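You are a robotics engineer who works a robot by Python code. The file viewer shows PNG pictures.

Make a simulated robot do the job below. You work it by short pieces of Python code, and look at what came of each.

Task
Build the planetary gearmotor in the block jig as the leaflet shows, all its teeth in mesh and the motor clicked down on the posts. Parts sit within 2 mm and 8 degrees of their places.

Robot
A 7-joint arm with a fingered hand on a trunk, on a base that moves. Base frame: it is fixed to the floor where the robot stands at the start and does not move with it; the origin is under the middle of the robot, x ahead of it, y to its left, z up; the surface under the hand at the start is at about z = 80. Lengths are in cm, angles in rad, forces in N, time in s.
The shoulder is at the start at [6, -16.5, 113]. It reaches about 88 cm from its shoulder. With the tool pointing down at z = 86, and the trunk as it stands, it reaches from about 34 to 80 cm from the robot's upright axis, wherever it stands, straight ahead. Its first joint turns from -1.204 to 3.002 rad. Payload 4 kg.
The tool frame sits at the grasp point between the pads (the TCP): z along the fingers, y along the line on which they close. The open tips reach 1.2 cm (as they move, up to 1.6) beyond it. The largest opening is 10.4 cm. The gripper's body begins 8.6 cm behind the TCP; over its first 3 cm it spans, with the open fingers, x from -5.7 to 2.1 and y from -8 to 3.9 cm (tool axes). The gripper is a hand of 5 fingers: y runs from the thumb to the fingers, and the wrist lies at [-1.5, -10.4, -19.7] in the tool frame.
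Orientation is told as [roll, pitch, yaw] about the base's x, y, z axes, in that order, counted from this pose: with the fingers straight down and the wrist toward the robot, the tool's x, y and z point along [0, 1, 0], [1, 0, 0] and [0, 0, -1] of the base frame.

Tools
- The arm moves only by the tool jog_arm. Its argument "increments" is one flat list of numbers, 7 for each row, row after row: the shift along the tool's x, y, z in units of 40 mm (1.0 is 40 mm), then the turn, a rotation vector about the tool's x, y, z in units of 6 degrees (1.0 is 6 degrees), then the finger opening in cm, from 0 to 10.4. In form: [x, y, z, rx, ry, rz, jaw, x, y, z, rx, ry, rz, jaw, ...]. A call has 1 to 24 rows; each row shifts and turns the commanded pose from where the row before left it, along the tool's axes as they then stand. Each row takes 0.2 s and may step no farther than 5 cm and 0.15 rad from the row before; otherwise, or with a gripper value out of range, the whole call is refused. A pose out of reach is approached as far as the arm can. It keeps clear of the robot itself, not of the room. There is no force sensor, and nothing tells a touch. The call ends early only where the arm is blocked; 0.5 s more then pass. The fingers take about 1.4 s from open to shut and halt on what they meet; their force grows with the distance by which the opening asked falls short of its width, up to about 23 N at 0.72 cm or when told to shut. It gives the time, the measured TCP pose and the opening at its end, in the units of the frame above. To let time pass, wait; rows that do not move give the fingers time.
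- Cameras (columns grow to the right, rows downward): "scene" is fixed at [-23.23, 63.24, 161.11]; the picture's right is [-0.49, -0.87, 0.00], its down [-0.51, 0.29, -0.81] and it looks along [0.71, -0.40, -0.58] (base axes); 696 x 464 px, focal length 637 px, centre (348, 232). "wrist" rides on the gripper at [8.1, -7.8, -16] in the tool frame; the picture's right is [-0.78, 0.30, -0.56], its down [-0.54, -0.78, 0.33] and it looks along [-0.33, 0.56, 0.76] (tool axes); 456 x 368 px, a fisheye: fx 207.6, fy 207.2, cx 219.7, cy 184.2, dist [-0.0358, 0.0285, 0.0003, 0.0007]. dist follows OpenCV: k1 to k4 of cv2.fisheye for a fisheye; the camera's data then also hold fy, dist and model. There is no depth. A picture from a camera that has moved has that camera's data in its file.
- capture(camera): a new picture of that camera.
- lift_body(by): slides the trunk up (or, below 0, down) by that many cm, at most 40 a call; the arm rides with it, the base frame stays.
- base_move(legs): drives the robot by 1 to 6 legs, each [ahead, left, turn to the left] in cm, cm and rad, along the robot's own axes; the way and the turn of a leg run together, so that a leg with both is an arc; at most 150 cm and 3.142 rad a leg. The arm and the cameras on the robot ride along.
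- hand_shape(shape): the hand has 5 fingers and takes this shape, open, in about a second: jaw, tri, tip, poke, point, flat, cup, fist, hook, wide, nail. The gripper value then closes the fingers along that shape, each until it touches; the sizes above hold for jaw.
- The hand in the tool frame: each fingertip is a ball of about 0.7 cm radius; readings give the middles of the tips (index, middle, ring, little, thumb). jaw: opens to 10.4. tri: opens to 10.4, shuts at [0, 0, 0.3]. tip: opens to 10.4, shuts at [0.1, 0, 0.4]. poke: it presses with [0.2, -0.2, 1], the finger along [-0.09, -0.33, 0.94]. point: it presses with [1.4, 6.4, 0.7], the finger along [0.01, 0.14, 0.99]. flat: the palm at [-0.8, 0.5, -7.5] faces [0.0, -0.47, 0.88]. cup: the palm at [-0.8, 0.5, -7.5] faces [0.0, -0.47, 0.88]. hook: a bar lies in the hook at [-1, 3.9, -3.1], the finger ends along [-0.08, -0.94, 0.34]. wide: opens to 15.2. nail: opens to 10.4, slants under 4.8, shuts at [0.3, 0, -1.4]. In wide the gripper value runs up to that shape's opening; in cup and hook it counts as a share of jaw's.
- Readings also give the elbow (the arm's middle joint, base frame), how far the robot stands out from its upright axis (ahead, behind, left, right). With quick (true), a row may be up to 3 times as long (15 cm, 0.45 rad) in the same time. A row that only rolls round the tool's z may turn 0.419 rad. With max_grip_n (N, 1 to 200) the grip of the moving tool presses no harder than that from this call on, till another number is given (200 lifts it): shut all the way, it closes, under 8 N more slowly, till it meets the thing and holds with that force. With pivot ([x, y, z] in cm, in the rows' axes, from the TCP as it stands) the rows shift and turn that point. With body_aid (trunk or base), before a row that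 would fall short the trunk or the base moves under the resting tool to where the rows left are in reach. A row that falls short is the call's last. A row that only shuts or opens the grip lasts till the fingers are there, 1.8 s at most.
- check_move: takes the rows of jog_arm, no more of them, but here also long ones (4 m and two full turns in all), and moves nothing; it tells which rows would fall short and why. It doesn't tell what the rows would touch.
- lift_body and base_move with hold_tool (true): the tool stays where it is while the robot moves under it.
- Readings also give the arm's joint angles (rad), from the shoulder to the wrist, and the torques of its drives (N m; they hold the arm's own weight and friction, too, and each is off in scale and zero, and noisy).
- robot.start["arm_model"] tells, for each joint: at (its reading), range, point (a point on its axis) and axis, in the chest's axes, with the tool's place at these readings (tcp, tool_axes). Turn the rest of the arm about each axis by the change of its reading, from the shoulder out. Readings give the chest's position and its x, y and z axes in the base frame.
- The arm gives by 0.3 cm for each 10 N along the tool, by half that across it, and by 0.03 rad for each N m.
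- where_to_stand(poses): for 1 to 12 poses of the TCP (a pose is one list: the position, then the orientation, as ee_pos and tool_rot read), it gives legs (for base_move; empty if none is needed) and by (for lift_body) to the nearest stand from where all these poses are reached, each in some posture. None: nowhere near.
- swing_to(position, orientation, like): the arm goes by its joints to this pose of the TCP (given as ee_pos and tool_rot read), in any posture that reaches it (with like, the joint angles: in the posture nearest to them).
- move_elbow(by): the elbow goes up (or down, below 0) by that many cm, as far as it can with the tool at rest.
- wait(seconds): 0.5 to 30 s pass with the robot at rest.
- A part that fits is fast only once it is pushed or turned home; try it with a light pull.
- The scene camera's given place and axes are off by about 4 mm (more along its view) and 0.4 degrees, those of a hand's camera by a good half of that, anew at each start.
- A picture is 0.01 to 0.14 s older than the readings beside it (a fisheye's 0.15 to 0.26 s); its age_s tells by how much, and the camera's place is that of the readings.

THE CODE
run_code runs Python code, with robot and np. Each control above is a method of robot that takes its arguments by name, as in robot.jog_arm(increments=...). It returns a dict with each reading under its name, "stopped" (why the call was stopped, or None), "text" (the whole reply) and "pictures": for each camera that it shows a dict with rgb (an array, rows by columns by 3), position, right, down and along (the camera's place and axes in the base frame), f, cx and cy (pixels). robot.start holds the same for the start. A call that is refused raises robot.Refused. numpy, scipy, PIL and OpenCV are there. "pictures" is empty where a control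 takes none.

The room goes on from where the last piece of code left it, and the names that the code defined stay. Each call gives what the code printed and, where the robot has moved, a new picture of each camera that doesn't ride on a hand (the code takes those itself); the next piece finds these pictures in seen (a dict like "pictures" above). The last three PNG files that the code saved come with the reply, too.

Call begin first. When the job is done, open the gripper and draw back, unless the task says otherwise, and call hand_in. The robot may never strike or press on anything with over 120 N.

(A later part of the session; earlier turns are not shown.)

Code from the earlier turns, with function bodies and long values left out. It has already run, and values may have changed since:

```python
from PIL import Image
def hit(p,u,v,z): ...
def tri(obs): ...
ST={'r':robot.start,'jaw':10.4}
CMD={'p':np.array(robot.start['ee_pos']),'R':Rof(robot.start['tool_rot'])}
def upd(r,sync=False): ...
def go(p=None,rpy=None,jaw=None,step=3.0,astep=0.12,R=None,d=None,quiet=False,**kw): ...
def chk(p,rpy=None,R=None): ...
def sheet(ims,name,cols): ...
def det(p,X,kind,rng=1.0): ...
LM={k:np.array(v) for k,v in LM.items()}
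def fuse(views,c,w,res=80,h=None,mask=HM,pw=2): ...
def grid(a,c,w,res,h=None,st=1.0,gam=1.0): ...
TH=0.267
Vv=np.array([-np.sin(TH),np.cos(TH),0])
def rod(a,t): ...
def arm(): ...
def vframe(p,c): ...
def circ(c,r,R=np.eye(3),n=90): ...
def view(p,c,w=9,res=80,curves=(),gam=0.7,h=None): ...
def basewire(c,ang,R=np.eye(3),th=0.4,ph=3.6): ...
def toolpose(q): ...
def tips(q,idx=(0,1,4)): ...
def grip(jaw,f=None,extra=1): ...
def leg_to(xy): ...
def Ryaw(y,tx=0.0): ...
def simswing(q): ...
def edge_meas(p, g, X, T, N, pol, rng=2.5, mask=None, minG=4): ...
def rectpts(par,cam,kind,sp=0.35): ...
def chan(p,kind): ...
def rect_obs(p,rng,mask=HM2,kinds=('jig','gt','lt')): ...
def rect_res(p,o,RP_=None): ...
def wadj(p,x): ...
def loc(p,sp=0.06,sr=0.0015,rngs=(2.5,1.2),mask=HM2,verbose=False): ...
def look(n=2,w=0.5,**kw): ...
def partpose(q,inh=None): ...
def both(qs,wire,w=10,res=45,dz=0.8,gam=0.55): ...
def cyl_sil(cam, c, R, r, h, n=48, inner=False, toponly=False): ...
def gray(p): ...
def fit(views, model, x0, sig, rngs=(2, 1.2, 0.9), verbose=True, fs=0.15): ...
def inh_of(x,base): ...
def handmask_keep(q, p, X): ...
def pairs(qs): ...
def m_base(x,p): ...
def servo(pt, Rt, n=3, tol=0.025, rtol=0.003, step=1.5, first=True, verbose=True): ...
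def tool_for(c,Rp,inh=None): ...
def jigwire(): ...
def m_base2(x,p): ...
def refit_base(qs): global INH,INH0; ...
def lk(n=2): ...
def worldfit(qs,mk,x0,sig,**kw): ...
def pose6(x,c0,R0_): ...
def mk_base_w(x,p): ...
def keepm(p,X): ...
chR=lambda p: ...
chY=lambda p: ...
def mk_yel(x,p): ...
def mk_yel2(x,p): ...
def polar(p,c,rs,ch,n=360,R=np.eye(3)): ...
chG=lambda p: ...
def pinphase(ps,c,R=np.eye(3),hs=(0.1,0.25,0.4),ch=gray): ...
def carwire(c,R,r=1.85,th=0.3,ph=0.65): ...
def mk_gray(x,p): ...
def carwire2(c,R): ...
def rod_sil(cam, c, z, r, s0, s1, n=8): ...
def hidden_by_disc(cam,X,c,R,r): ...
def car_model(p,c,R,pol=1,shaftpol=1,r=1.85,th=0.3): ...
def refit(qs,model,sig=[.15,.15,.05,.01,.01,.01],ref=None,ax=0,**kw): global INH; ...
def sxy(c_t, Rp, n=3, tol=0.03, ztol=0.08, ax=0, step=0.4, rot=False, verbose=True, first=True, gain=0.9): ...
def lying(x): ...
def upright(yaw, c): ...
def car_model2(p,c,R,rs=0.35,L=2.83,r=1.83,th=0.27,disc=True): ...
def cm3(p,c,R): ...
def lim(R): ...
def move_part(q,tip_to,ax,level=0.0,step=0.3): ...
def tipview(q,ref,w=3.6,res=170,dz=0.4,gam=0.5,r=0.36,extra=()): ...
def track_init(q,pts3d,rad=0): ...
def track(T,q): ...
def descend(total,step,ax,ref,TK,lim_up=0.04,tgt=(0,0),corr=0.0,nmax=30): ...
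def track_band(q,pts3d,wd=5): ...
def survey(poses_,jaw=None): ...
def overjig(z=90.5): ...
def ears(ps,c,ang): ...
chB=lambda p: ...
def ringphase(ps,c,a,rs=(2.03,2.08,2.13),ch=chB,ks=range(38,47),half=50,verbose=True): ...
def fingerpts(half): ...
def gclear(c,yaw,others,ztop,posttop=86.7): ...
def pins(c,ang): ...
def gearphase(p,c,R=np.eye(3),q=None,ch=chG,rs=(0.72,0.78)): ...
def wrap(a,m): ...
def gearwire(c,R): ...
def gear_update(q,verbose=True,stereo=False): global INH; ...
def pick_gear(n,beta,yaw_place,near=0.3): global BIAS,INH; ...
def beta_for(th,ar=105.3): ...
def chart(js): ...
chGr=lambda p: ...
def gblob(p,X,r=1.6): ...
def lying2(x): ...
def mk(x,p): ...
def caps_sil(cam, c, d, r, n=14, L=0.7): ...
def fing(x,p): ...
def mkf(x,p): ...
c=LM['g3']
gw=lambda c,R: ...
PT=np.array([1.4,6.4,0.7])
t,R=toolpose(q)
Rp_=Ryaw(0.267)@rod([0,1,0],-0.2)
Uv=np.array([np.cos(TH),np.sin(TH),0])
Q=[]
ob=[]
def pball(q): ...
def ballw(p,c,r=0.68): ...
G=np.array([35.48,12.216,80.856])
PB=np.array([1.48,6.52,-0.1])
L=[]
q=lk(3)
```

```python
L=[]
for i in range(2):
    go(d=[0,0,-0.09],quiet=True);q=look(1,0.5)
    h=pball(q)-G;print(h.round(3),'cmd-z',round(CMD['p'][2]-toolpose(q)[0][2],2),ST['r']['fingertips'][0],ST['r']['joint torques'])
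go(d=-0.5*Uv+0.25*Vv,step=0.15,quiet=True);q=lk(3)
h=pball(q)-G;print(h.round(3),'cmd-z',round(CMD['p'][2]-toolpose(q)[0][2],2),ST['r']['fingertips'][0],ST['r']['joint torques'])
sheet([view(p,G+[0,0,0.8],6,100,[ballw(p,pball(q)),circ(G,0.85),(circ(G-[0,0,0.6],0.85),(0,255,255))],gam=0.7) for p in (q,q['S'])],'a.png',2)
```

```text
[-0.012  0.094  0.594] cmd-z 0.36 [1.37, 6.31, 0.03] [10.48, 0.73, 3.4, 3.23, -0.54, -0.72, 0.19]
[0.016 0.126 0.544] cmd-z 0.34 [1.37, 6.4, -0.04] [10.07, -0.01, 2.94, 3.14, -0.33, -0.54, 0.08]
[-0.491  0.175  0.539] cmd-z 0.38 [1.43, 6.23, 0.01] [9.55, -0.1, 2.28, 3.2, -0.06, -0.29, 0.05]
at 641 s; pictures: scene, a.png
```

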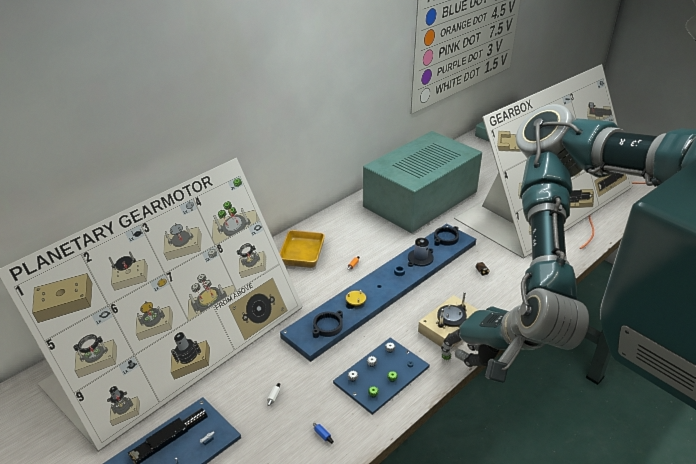

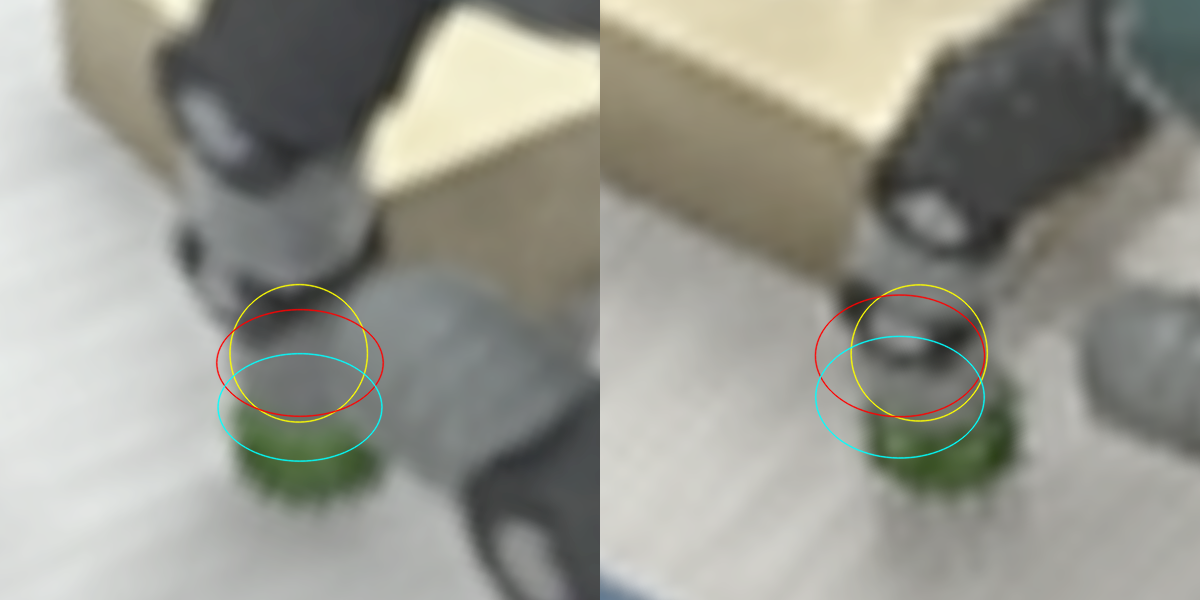

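```python
ims=[];ims2=[]
for i in range(3):
    go(d=-0.55*Uv+0.27*Vv+[0,0,0.01],step=0.15,quiet=True);q=lk(2)
    b=pball(q);print((b-G).round(3),'cmd-z',round(CMD['p'][2]-toolpose(q)[0][2],2),ST['r']['fingertips'][0],ST['r']['joint torques'])
    g=np.array([b[0],b[1],G[2]])
    for p,l in ((q,ims),(q['S'],ims2)): l.append(view(p,g,4,110,[ballw(p,b),circ(g,0.85),(circ(g-[0,0,0.6],0.85),(0,255,255))],gam=0.7))
sheet(ims+ims2,'a.png',3)
```

```text
[-1.09   0.302  0.572] cmd-z 0.34 [1.43, 6.23, 0.01] [10.16, -0.06, 2.67, 2.89, -0.36, -0.52, 0.09]
[-1.62   0.487  0.512] cmd-z 0.43 [1.35, 6.29, -0.04] [8.81, 0.04, 2.07, 3.02, -0.05, -0.22, 0.01]
[-2.306  0.516  0.522] cmd-z 0.42 [1.35, 6.29, -0.04] [8.85, -0.72, 2.59, 3.1, -0.13, -0.15, 0.04]
at 647 s; pictures: scene, a.png
```

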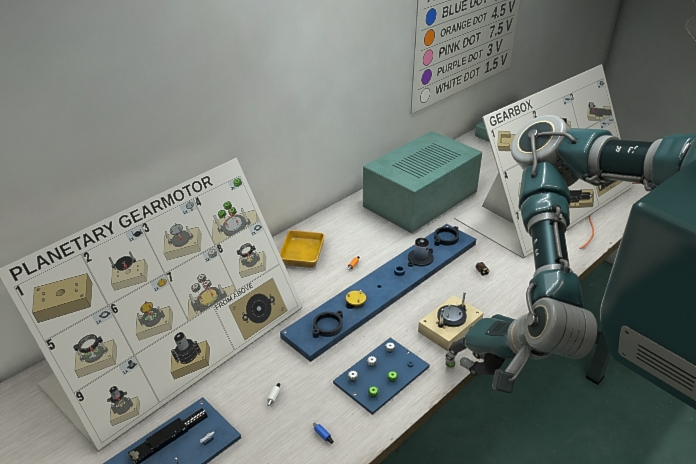

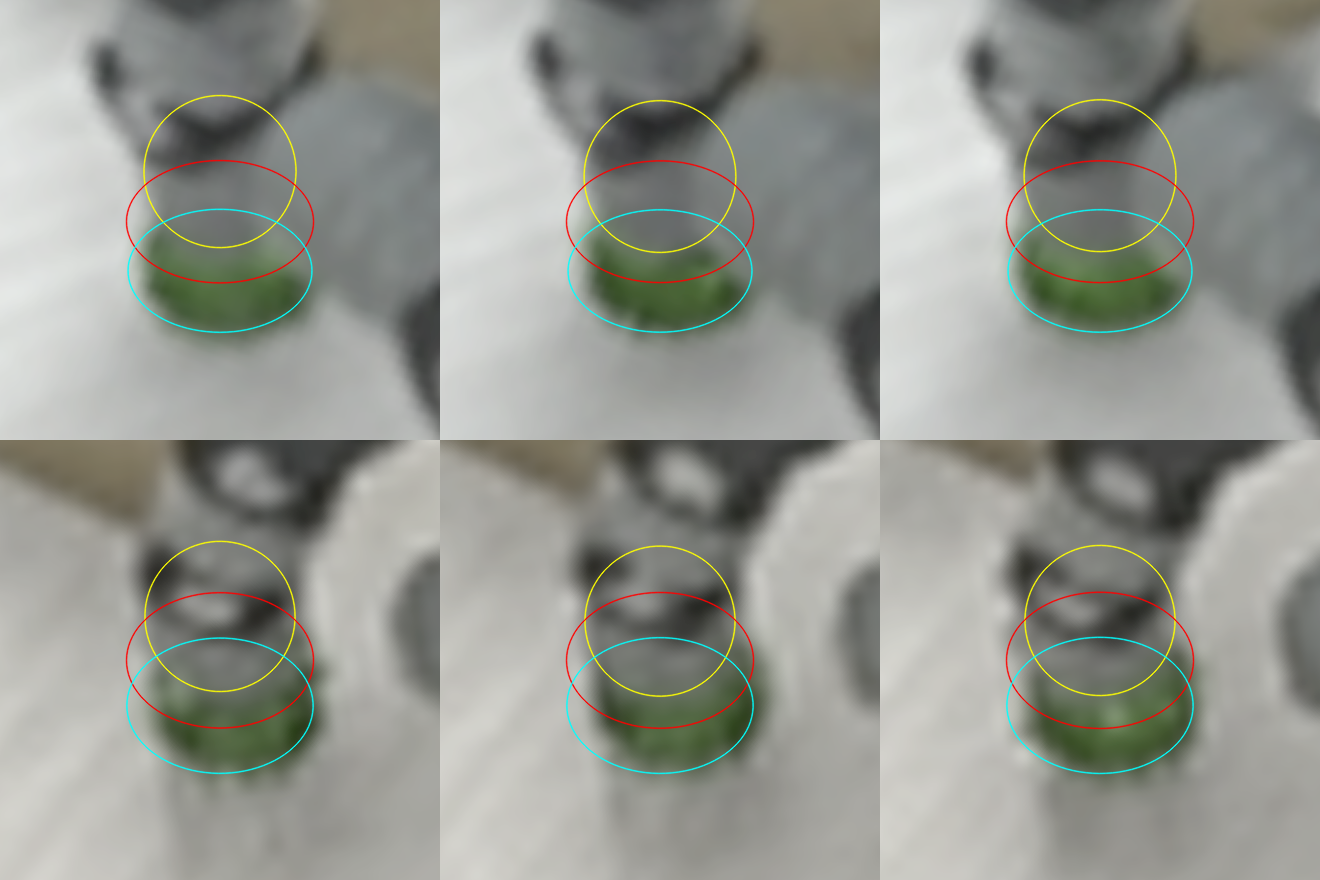

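```python
go(d=[0,0,1.0],step=0.3,quiet=True);go(d=[0,0,7],quiet=True)
go([33,14,91],R=Ryaw(0.5),quiet=True)
upd(robot.hand_shape(shape='nail'));ST['jaw']=10.4;grip(2.9,5,2)
Q=[]
for pp,yw,ty in (([35,11,87],0.3,0),([34,14,86.5],0.75,-0.45),([34,14,86.5],0.1,-0.6),([35,13,87.5],0.75,0)):
    go(pp,R=Ryaw(yw)@rod([0,1,0],ty),quiet=True);q=lk(4);q['fi']=(0,);Q.append(q)
G=np.array([33.1,12.7,80.856]);ob=[]
for p in Q+[q['S'] for q in Q]:
    d=det(p,G,'gh',0.4)
    if d and d[1]>0.8: ob.append((p,*d[0]));print(d[1:])
G=tri(ob)[0];print(G)
c=LM['g3']*[1,1,0]+[0,0,81.43]
sheet([view(q,c+[0,0,0.2],3,150,[circ(c,0.5),np.array([c+[0,0,0.6]]),np.array([c])],gam=0.8) for q in Q]+[view(q,LM['g2']-[0,0,0.6],3,150,[circ(LM['g2'],0.85),(circ(LM['g2']-[0,0,0.6],0.85),(0,255,255))],gam=0.8) for q in Q],'a.png',4)
```

```text
w 2.9 [[0.18, 2.2, -1.46], [-0.9, -0.44, -4.66], [-2.48, -0.69, -5.49], [-3.56, -0.89, -6.13], [0.21, -2.18, -1.47]] None
Traceback (most recent call last):
  File "code108", line 11, in <module>
    G=tri(ob)[0];print(G)
      ~~~^^^^
  File "code2", line 34, in tri
    X=np.linalg.solve(A,b)
numpy.linalg.LinAlgError: Singular matrix
at 662 s; pictures: scene
```

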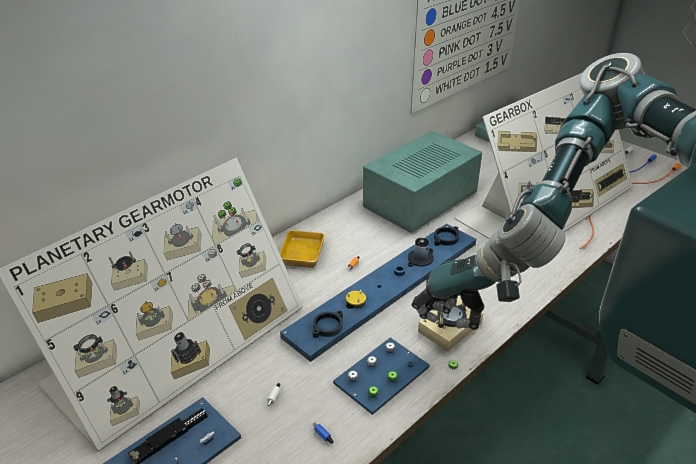

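```python
G=hit(Q[-1]['S'],453,363,80.856);print(G);ob=[]
for p in Q+[q['S'] for q in Q]:
    d=det(p,G,'gh',0.4)
    if d and d[1]>0.8: ob.append((p,*d[0]));print(d[1:])
G=tri(ob)[0];print(G)
c=LM['g3']*[1,1,0]+[0,0,81.43]
sheet([view(q,c+[0,0,0.2],3,150,[circ(c,0.5),np.array([c+[0,0,0.6]]),np.array([c])],gam=0.8) for q in Q]+[view(q,LM['g2']-[0,0,0.6],3,150,[circ(LM['g2'],0.85),(circ(LM['g2']-[0,0,0.6],0.85),(0,255,255))],gam=0.8) for q in Q],'a.png',4)
Image.fromarray(grid(fuse([Q[0],Q[3]],[G[0],G[1],80.24],14,res=50),[G[0],G[1],80.24],14,50)).save('b.png')
```

```text
[32.46491273 12.55662354 80.856     ]
(np.float32(0.9816644), array([32.44373455, 12.53298302, 80.856     ]))
(np.float32(0.9730251), array([32.5039532 , 12.53615627, 80.856     ]))
(np.float32(0.96865374), array([32.48346225, 12.44674405, 80.856     ]))
(np.float32(0.9857924), array([32.44484792, 12.54619495, 80.856     ]))
(np.float32(0.9612885), array([32.51866977, 12.51545775, 80.856     ]))
(np.float32(0.94297826), array([32.52616764, 12.51404083, 80.856     ]))
(np.float32(0.9511918), array([32.51970742, 12.50800048, 80.856     ]))
(np.float32(0.9473758), array([32.52352083, 12.51277881, 80.856     ]))
[32.43631988 12.56667665 80.95273481]
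at 662 s; pictures: a.png, b.png
```

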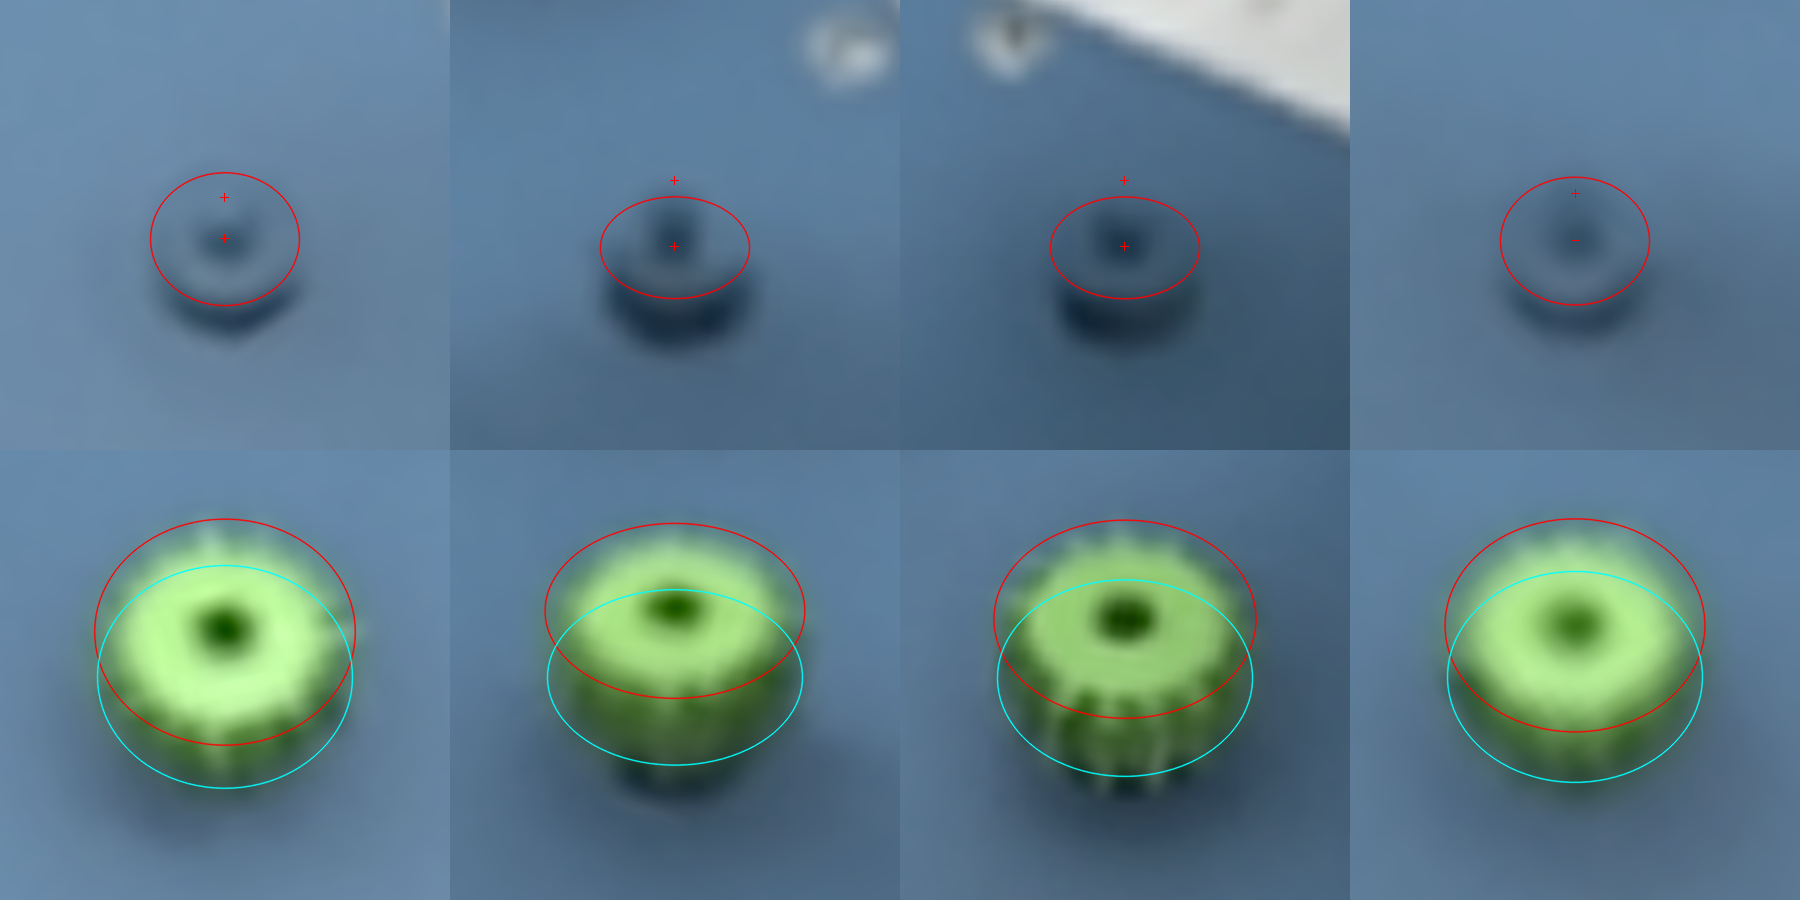

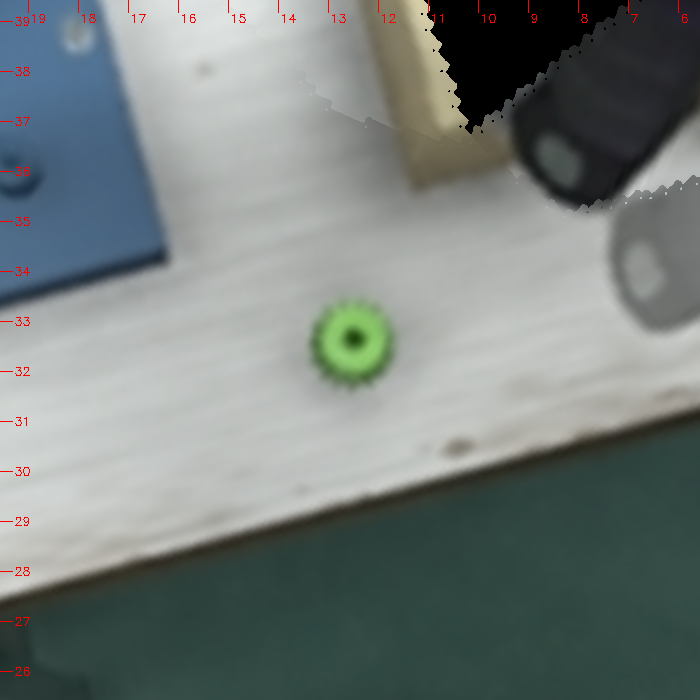

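```python
G=np.array([32.45,12.56,80.93])
Q=[]
for yw,j in ((0.85,1.6),(0.2,1.6),(1.4,1.6)):
    go([32.5,12.5,83.2 if yw==0.85 else 84.5],R=Ryaw(yw),jaw=j,step=1.5,quiet=True);grip(j,5,1);q=lk(4);q['fi']=(0,);Q.append(q)
NB=[np.array([0.4,1.6,-1.6]),np.array([0.35,-1.6,-1.6])];NR=(0.65,0.77)
def nailw(p,q,NB=NB):
    t,R=toolpose(q);return [ballw(p,t+R@b,r) for b,r in zip(NB,NR)]
def cen(q,x=[0.3,0,-1.5]):
    t,R=toolpose(q);return t+R@x
sheet([view(q,cen(q),6,100,nailw(q,q),gam=0.7) for q in Q]+[view(q['S'],cen(q),6,100,nailw(q['S'],q),gam=0.7) for q in Q],'a.png',3)
```

```text
w 1.65 [[0.35, 1.51, -1.33], [-0.9, -0.44, -4.66], [-2.51, -0.77, -5.53], [-3.52, -0.83, -6.21], [0.16, -1.56, -1.42]] None
w 1.65 [[0.35, 1.51, -1.33], [-0.9, -0.44, -4.66], [-2.51, -0.77, -5.53], [-3.52, -0.83, -6.21], [0.16, -1.56, -1.42]] None
w 1.65 [[0.35, 1.51, -1.33], [-0.9, -0.44, -4.66], [-2.51, -0.77, -5.53], [-3.52, -0.83, -6.21], [0.16, -1.56, -1.42]] None
at 671 s; pictures: scene, a.png
```

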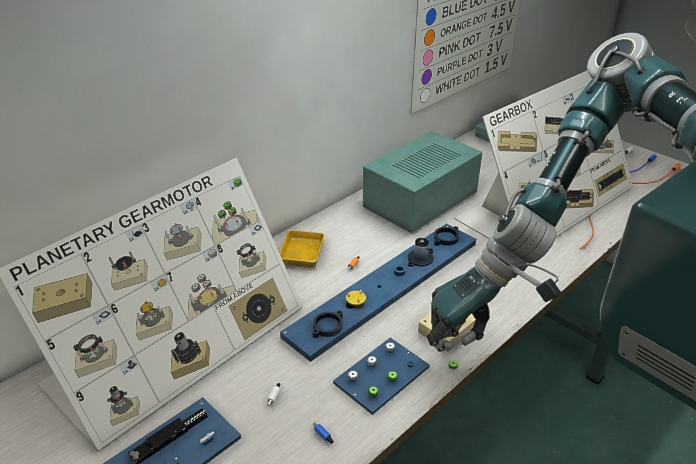

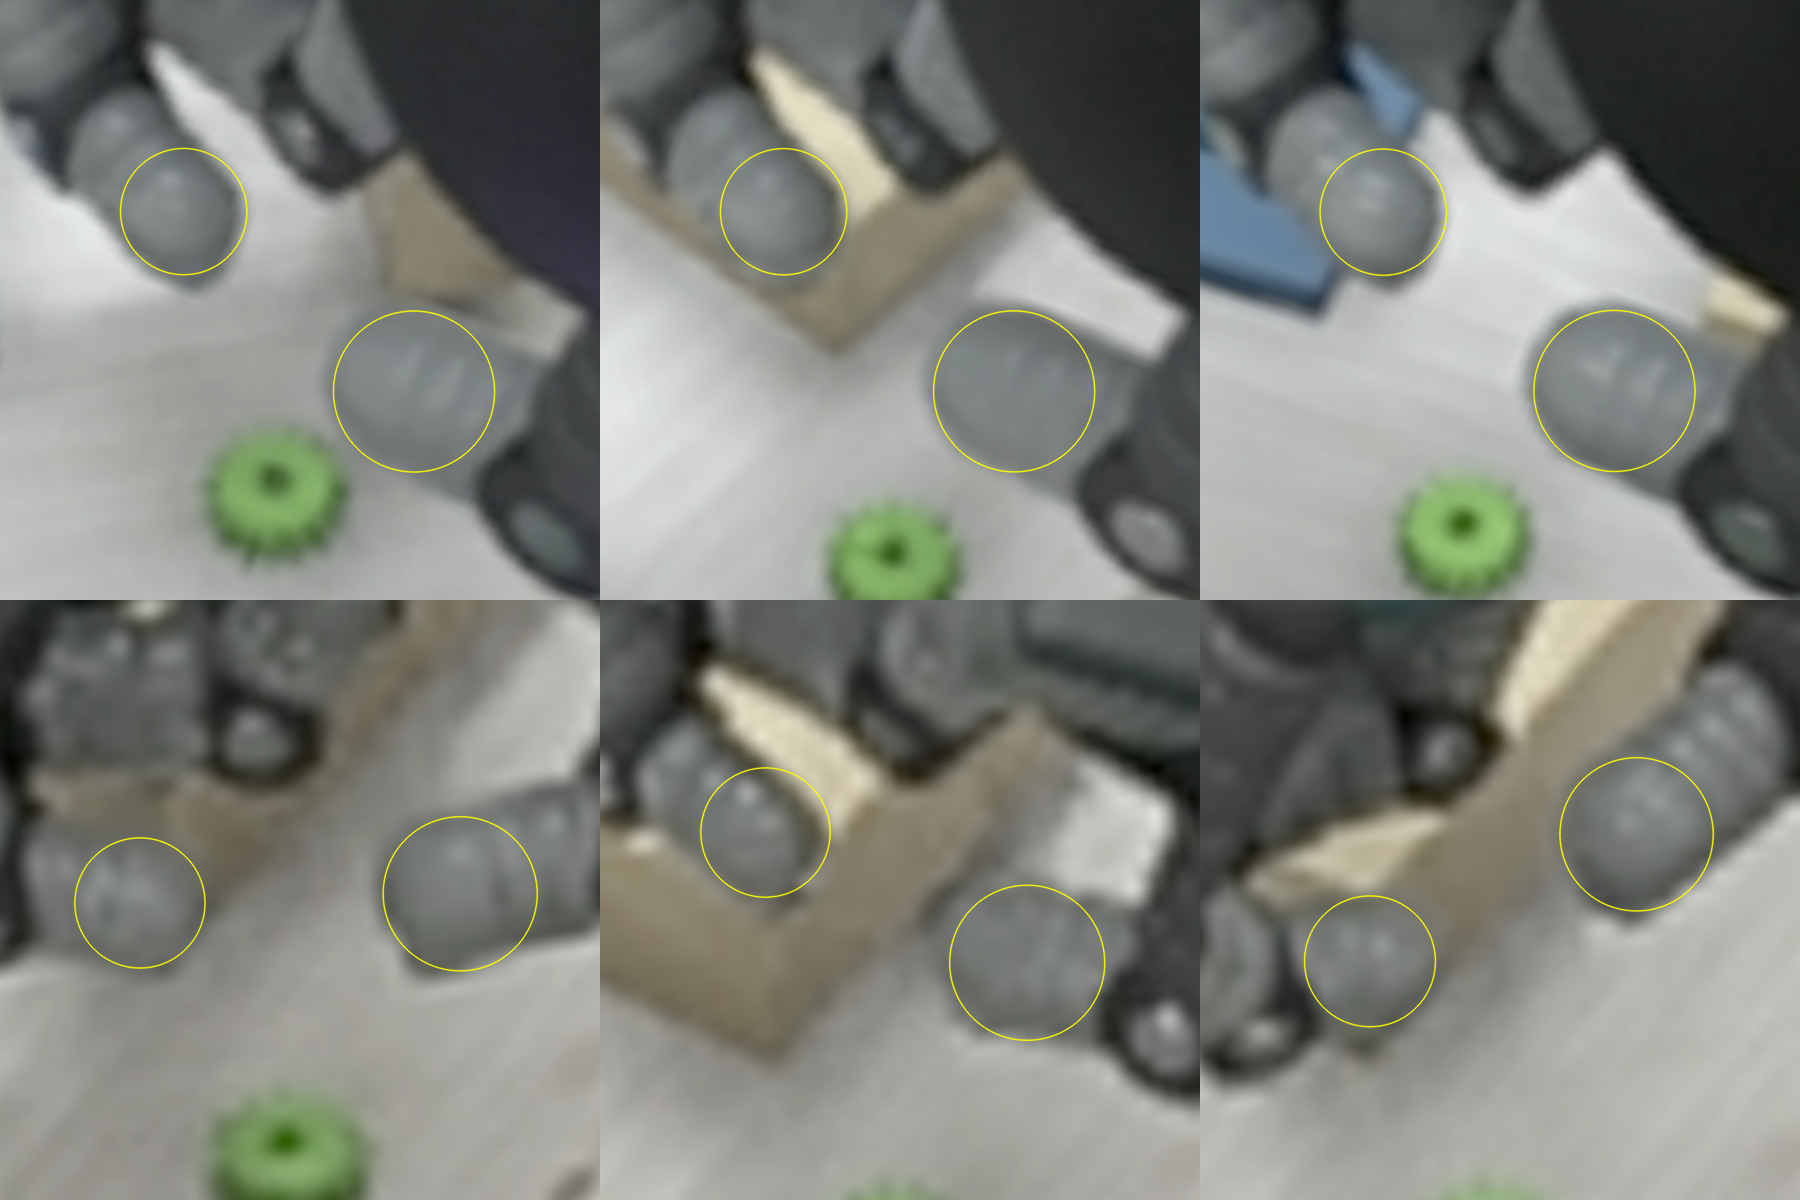

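```python
Rn=Ryaw(1.6);NC=np.array([0.38,0.03,-0.83])
grip(2.8,5,1)
T0=np.array([G[0],G[1],80.24])
go(T0+[0,0,3]-Rn@NC,R=Rn,step=1.5,quiet=True);q=look(2);BIAS={'p':CMD['p']-toolpose(q)[0],'R':CMD['R']@toolpose(q)[1].T}
d=det(q,G,'gh',0.3);print(d);arm()
q=servo(T0+[0,0,1.0]-Rn@NC,Rn,n=2,tol=0.06,rtol=0.01,step=0.8)
q=lk(3);print(det(q,G,'gh',0.3),ST['r']['fingertips'],ST['r']['joint torques'])
NB2=[np.array([0.36,2.2,-1.6]),np.array([0.35,-2.15,-1.55])]
sheet([view(p,G,10,70,nailw(p,q,NB2)+[circ(G,0.85),np.array([cen(q,NC)])],gam=0.7) for p in (q,q['S'])],'a.png',2)
```

```text
w 2.86 [[0.22, 2.05, -1.38], [-0.9, -0.44, -4.66], [-2.51, -0.77, -5.53], [-3.52, -0.83, -6.21], [0.24, -2.14, -1.57]] None
(array([203.88927694, 216.32472403]), np.float32(0.98026633), array([32.45049437, 12.52915415, 80.93      ]))
q [1.665, 0.503, -2.403, 2.11, 0.497, -0.316, 0.918] elbow [41.03, -21.21, 122.71] wrist [ 34.6   1.9 101.8] clear leaflet/wall [26.1 49.8]
  err [ 0.067  0.032 -0.069] [ 0.0025 -0.0004 -0.0035]
  err [-0.004 -0.023 -0.046] [ 0.0019 -0.0018 -0.0042]
(array([213.72886796, 218.62023793]), np.float32(0.97114754), array([32.43145008, 12.541666  , 80.93      ])) [[0.22, 2.05, -1.38], [-0.9, -0.44, -4.66], [-2.51, -0.77, -5.53], [-3.52, -0.83, -6.21], [0.24, -2.14, -1.57]] [11.72, 0.82, 4.0, 2.18, -0.25, 0.37, 0.15]
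at 676 s; pictures: scene, a.png
```

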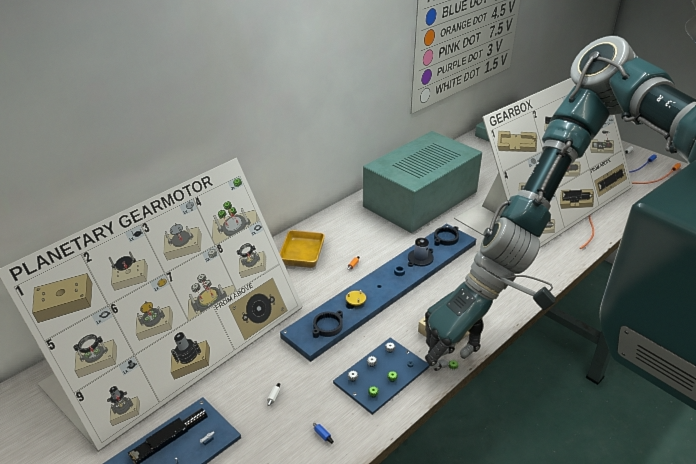

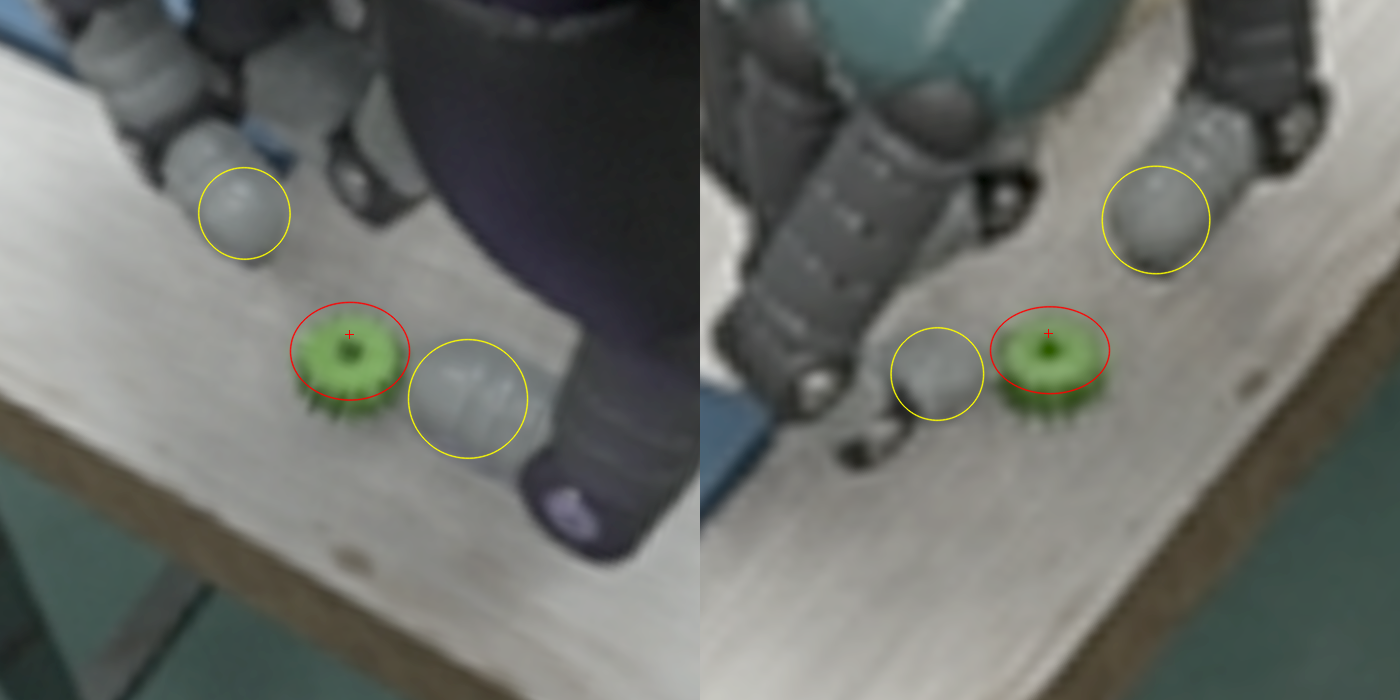

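```python
T0=np.array([32.44,12.54,80.24])
for dz in (0.35,0.3,0.2,0.12,0.12,0.12,0.12):
    e=T0-cen(q,NC);go(d=[e[0]*0.7,e[1]*0.7,-dz],quiet=True);q=look(1,0.5)
    print((cen(q,NC)-T0).round(3),'cmd-z',round(CMD['p'][2]-toolpose(q)[0][2],2),ST['r']['fingertips'][::4],ST['r']['joint torques'])
    if cen(q,NC)[2]-T0[2]<-0.2: break
q=lk(3);print(det(q,G,'gh',0.3))
sheet([view(p,G,7,100,nailw(p,q,NB2)+[circ(G,0.85),np.array([cen(q,NC)])],gam=0.7) for p in (q,q['S'])],'a.png',2)
```

```text
[ 0.018 -0.054  0.604] cmd-z 0.63 [[0.22, 2.05, -1.38], [0.24, -2.14, -1.57]] [12.45, -0.02, 4.18, 1.94, -0.27, 0.38, 0.12]
[ 0.081 -0.006  0.337] cmd-z 0.6 [[0.22, 2.05, -1.38], [0.24, -2.14, -1.57]] [12.08, 1.09, 4.29, 1.98, -0.21, 0.42, 0.1]
[-0.009  0.026  0.17 ] cmd-z 0.56 [[0.22, 2.05, -1.38], [0.24, -2.14, -1.57]] [11.65, 1.23, 4.14, 1.99, -0.25, 0.42, 0.13]
[ 0.007 -0.006  0.045] cmd-z 0.57 [[0.22, 2.05, -1.38], [0.24, -2.14, -1.57]] [12.13, 0.6, 4.11, 2.01, -0.27, 0.36, 0.1]
[-0.053  0.032 -0.092] cmd-z 0.58 [[0.22, 2.05, -1.38], [0.24, -2.14, -1.57]] [12.03, 0.7, 4.22, 2.27, -0.26, 0.47, 0.15]
[ 0.083 -0.059 -0.22 ] cmd-z 0.59 [[0.22, 2.05, -1.38], [0.24, -2.14, -1.57]] [12.08, 0.92, 4.27, 2.18, -0.21, 0.37, 0.09]
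(array([221.37145304, 214.69012654]), np.float32(0.9602748), array([32.44541854, 12.52756078, 80.93      ]))
at 683 s; pictures: scene, a.png
```

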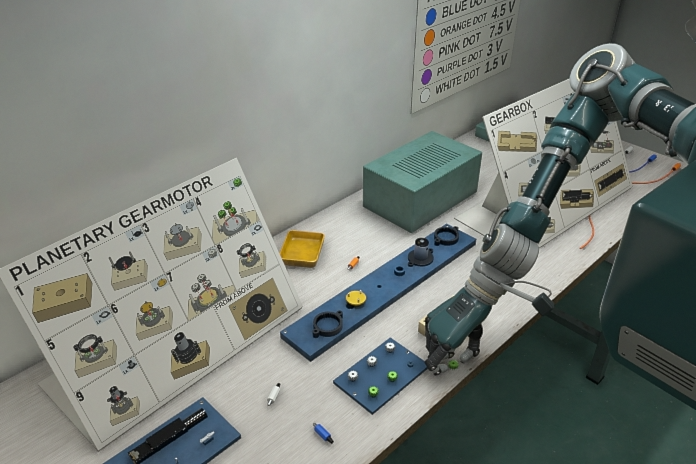

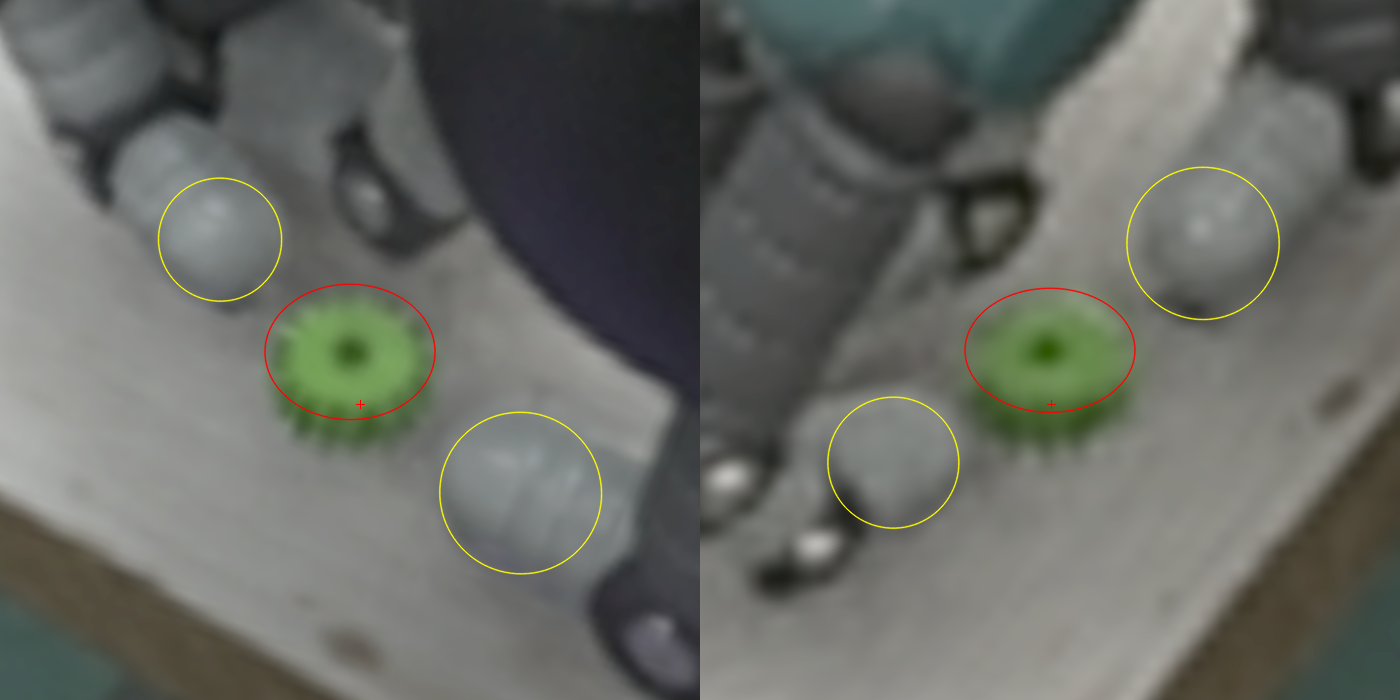

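```python
tq0=np.array(ST['r']['joint torques'])
for dz in (0.1,)*5:
    e=T0-cen(q,NC);go(d=[e[0]*0.6,e[1]*0.6,-dz],quiet=True);q=look(1,0.5)
    tq=np.array(ST['r']['joint torques'])
    print((cen(q,NC)-T0).round(3),'cmd-z',round(CMD['p'][2]-toolpose(q)[0][2],2),ST['r']['fingertips'][::4],ST['r']['joint torques'])
    if tq[0]<tq0[0]-1.3 or CMD['p'][2]-toolpose(q)[0][2]<0.48: break
q=lk(3);print(det(q,G,'gh',0.3))
sheet([view(p,G,7,100,nailw(p,q,NB2)+[circ(G,0.85),np.array([cen(q,NC)])],gam=0.7) for p in (q,q['S'])],'a.png',2)
```

```text
[ 0.009 -0.013 -0.241] cmd-z 0.51 [[0.22, 2.05, -1.38], [0.24, -2.14, -1.57]] [11.7, 0.59, 3.87, 2.07, -0.26, 0.4, 0.07]
[ 0.022  0.012 -0.254] cmd-z 0.43 [[0.22, 2.05, -1.38], [0.24, -2.14, -1.57]] [11.09, 1.11, 3.26, 1.8, -0.21, 0.12, 0.1]
(array([221.63420723, 215.4246869 ]), np.float32(0.9547918), array([32.43365135, 12.52612944, 80.93      ]))
at 685 s; pictures: scene, a.png
```

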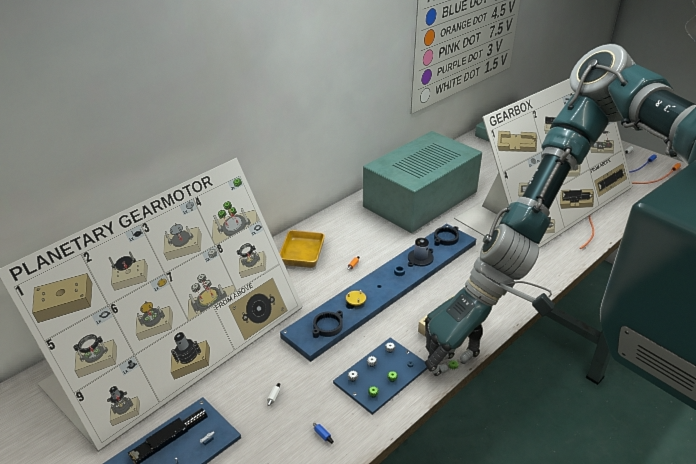

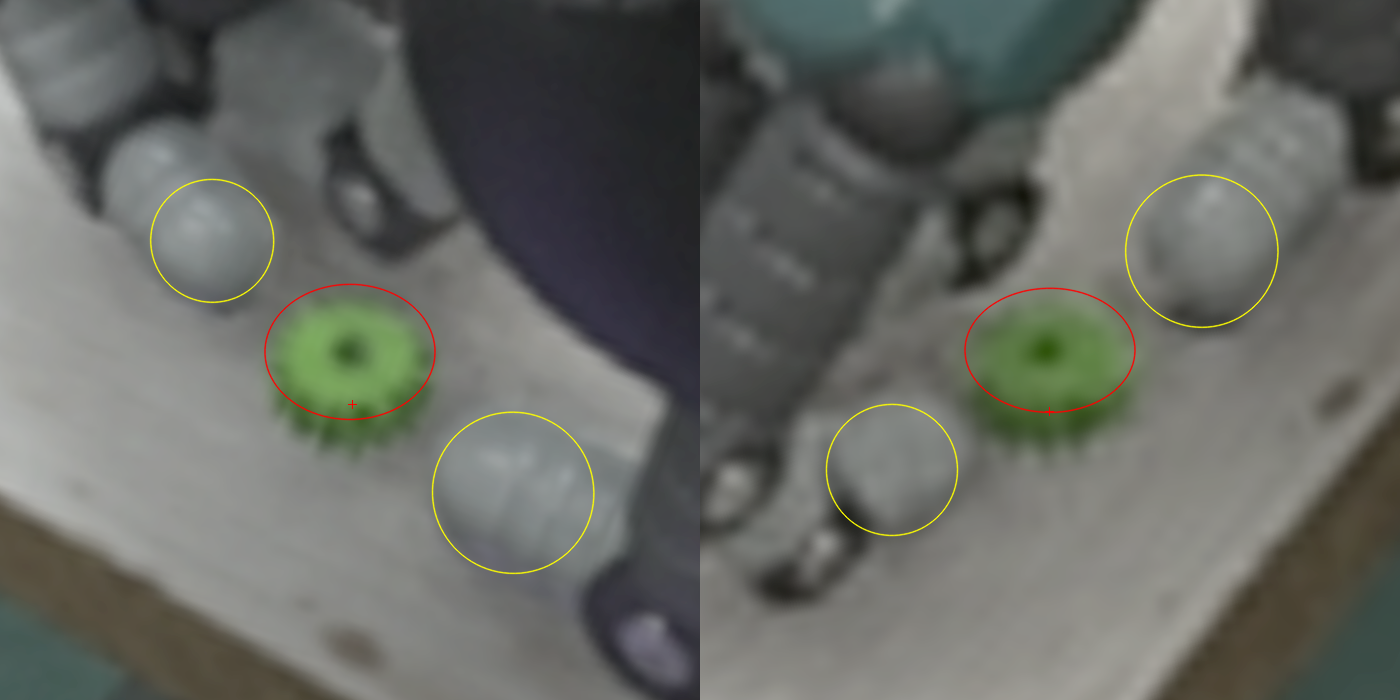

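```python
go(d=[0,0,0.03],quiet=True)
grip(0,5,3);q0=lk(3);q0['fi']=(0,);d0=det(q0,G,'gh',0.3);print(d0,(cen(q0,NC)-T0).round(3),ST['r']['joint torques'])
t,R=toolpose(q0);INH={'p':R.T@(d0[2]-t),'R':R.T@np.eye(3)};print(INH['p'])
go(d=[0,0,0.9],step=0.9,quiet=True);q1=lk(3);q1['fi']=(0,);print(ST['r']['width'],ST['r']['fingertips'][::4])
gw=lambda c,R:[circ(c,0.85,R),circ(c,0.17,R),(circ(c-0.7*R[:,2],0.85,R),(0,255,255))]
sheet(both([q0,q1],gw,w=5,res=110,dz=0),'a.png',2)
```

```text
w 1.2 [[0.25, 1.2, -1.38], [-0.96, -0.45, -5.43], [-2.52, -0.75, -6.14], [-3.63, -0.71, -6.82], [0.32, -1.43, -1.52]] None
(array([222.22593034, 216.99273893]), np.float32(0.96061975), array([32.42984241, 12.44278795, 80.93      ])) [-0.082  0.019 -0.249] [11.08, 0.7, 3.15, 1.44, -0.16, 0.05, 0.11]
[ 0.31407699 -0.08724176 -1.76976457]
1.19 [[0.25, 1.2, -1.38], [0.32, -1.43, -1.52]]
at 689 s; pictures: scene, a.png
```

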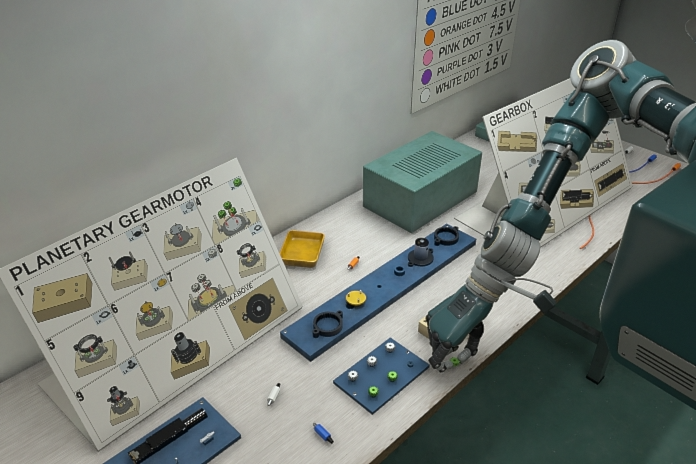

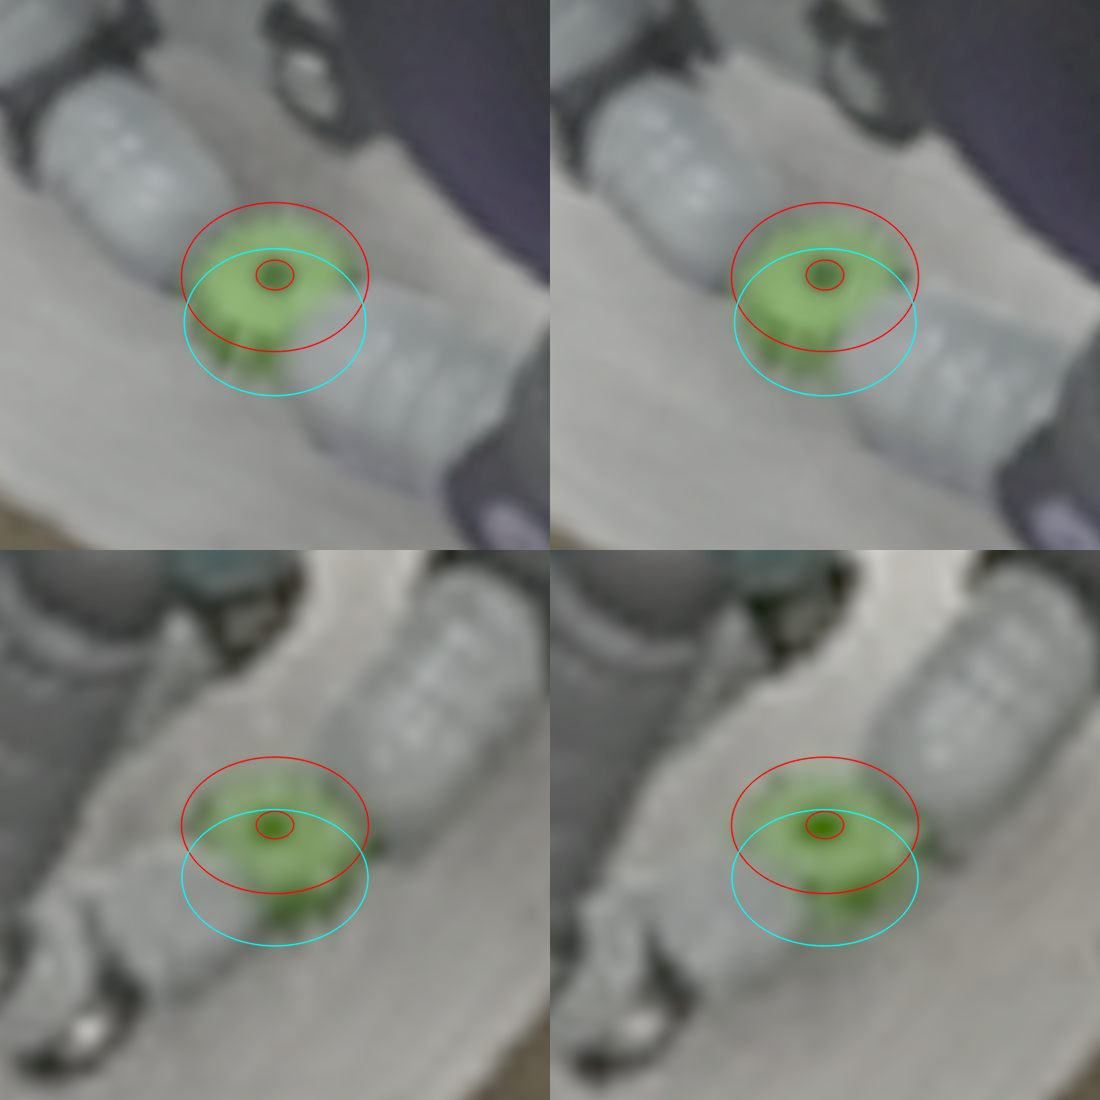

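```python
go(d=[0,0,1.4],step=0.7,quiet=True)
pt,Rt,Rp=upright(1.05,LM['g3']*[1,1,0]+[0,0,83.2]);q=q1
go(pt+CMD['p']-[0,0,1.4]-toolpose(q1)[0],R=Rt,step=1.0,astep=0.08,quiet=True)
q=lk(2);q['fi']=(0,);gear_update(q,stereo=True);print(ST['r']['width'],ST['r']['fingertips'][::4]);arm()
ST3=LM['g3']*[1,1,0]+[0,0,81.47]
q=sxy(ST3+[0,0,0.6],Rp,n=3,tol=0.035,ax=0.7,rot=True);q=lk(3);q['fi']=(0,);gear_update(q,stereo=True);c,R=partpose(q);print(c-0.7*R[:,2]-ST3,R[:2,2])
sheet(both([q],gw,w=6,res=110,dz=0),'a.png',2)
```

```text
stereo [ 0.052  0.011 -0.04 ] 0.79 [0.046 0.027 0.   ]
  gear [ 0.321 -0.115 -1.77 ] ncc 0.96 dphase -4.2 amp 2.1 phase 11.8
1.11 [[0.39, 1.22, -1.29], [0.17, -1.53, -1.51]]
q [1.4, 0.422, -2.072, 2.046, 0.457, -0.852, 1.297] elbow [41.18, -18.11, 115.25] wrist [ 31.8   9.3 101.5] clear leaflet/wall [23.9 49. ]
  err [-0.025  0.049 -0.511] [ 0.003 -0.004  0.076]
  err [-0.014  0.035  0.108] [0.001 0.    0.001]
  err [ 0.045  0.007 -0.075] [0.002 0.002 0.002]
  err [0.019 0.031 0.065] [0.001 0.    0.001]
  stereo [ 0.077  0.022 -0.075] 0.91 [0.043 0.059 0.   ]
  gear [ 0.313 -0.121 -1.77 ] ncc 0.97 dphase -1.4 amp 2.9 phase 14.8
[-0.01505808 -0.03798713  0.54310254] [-0.00089162  0.0010795 ]
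at 697 s; pictures: scene, a.png
```

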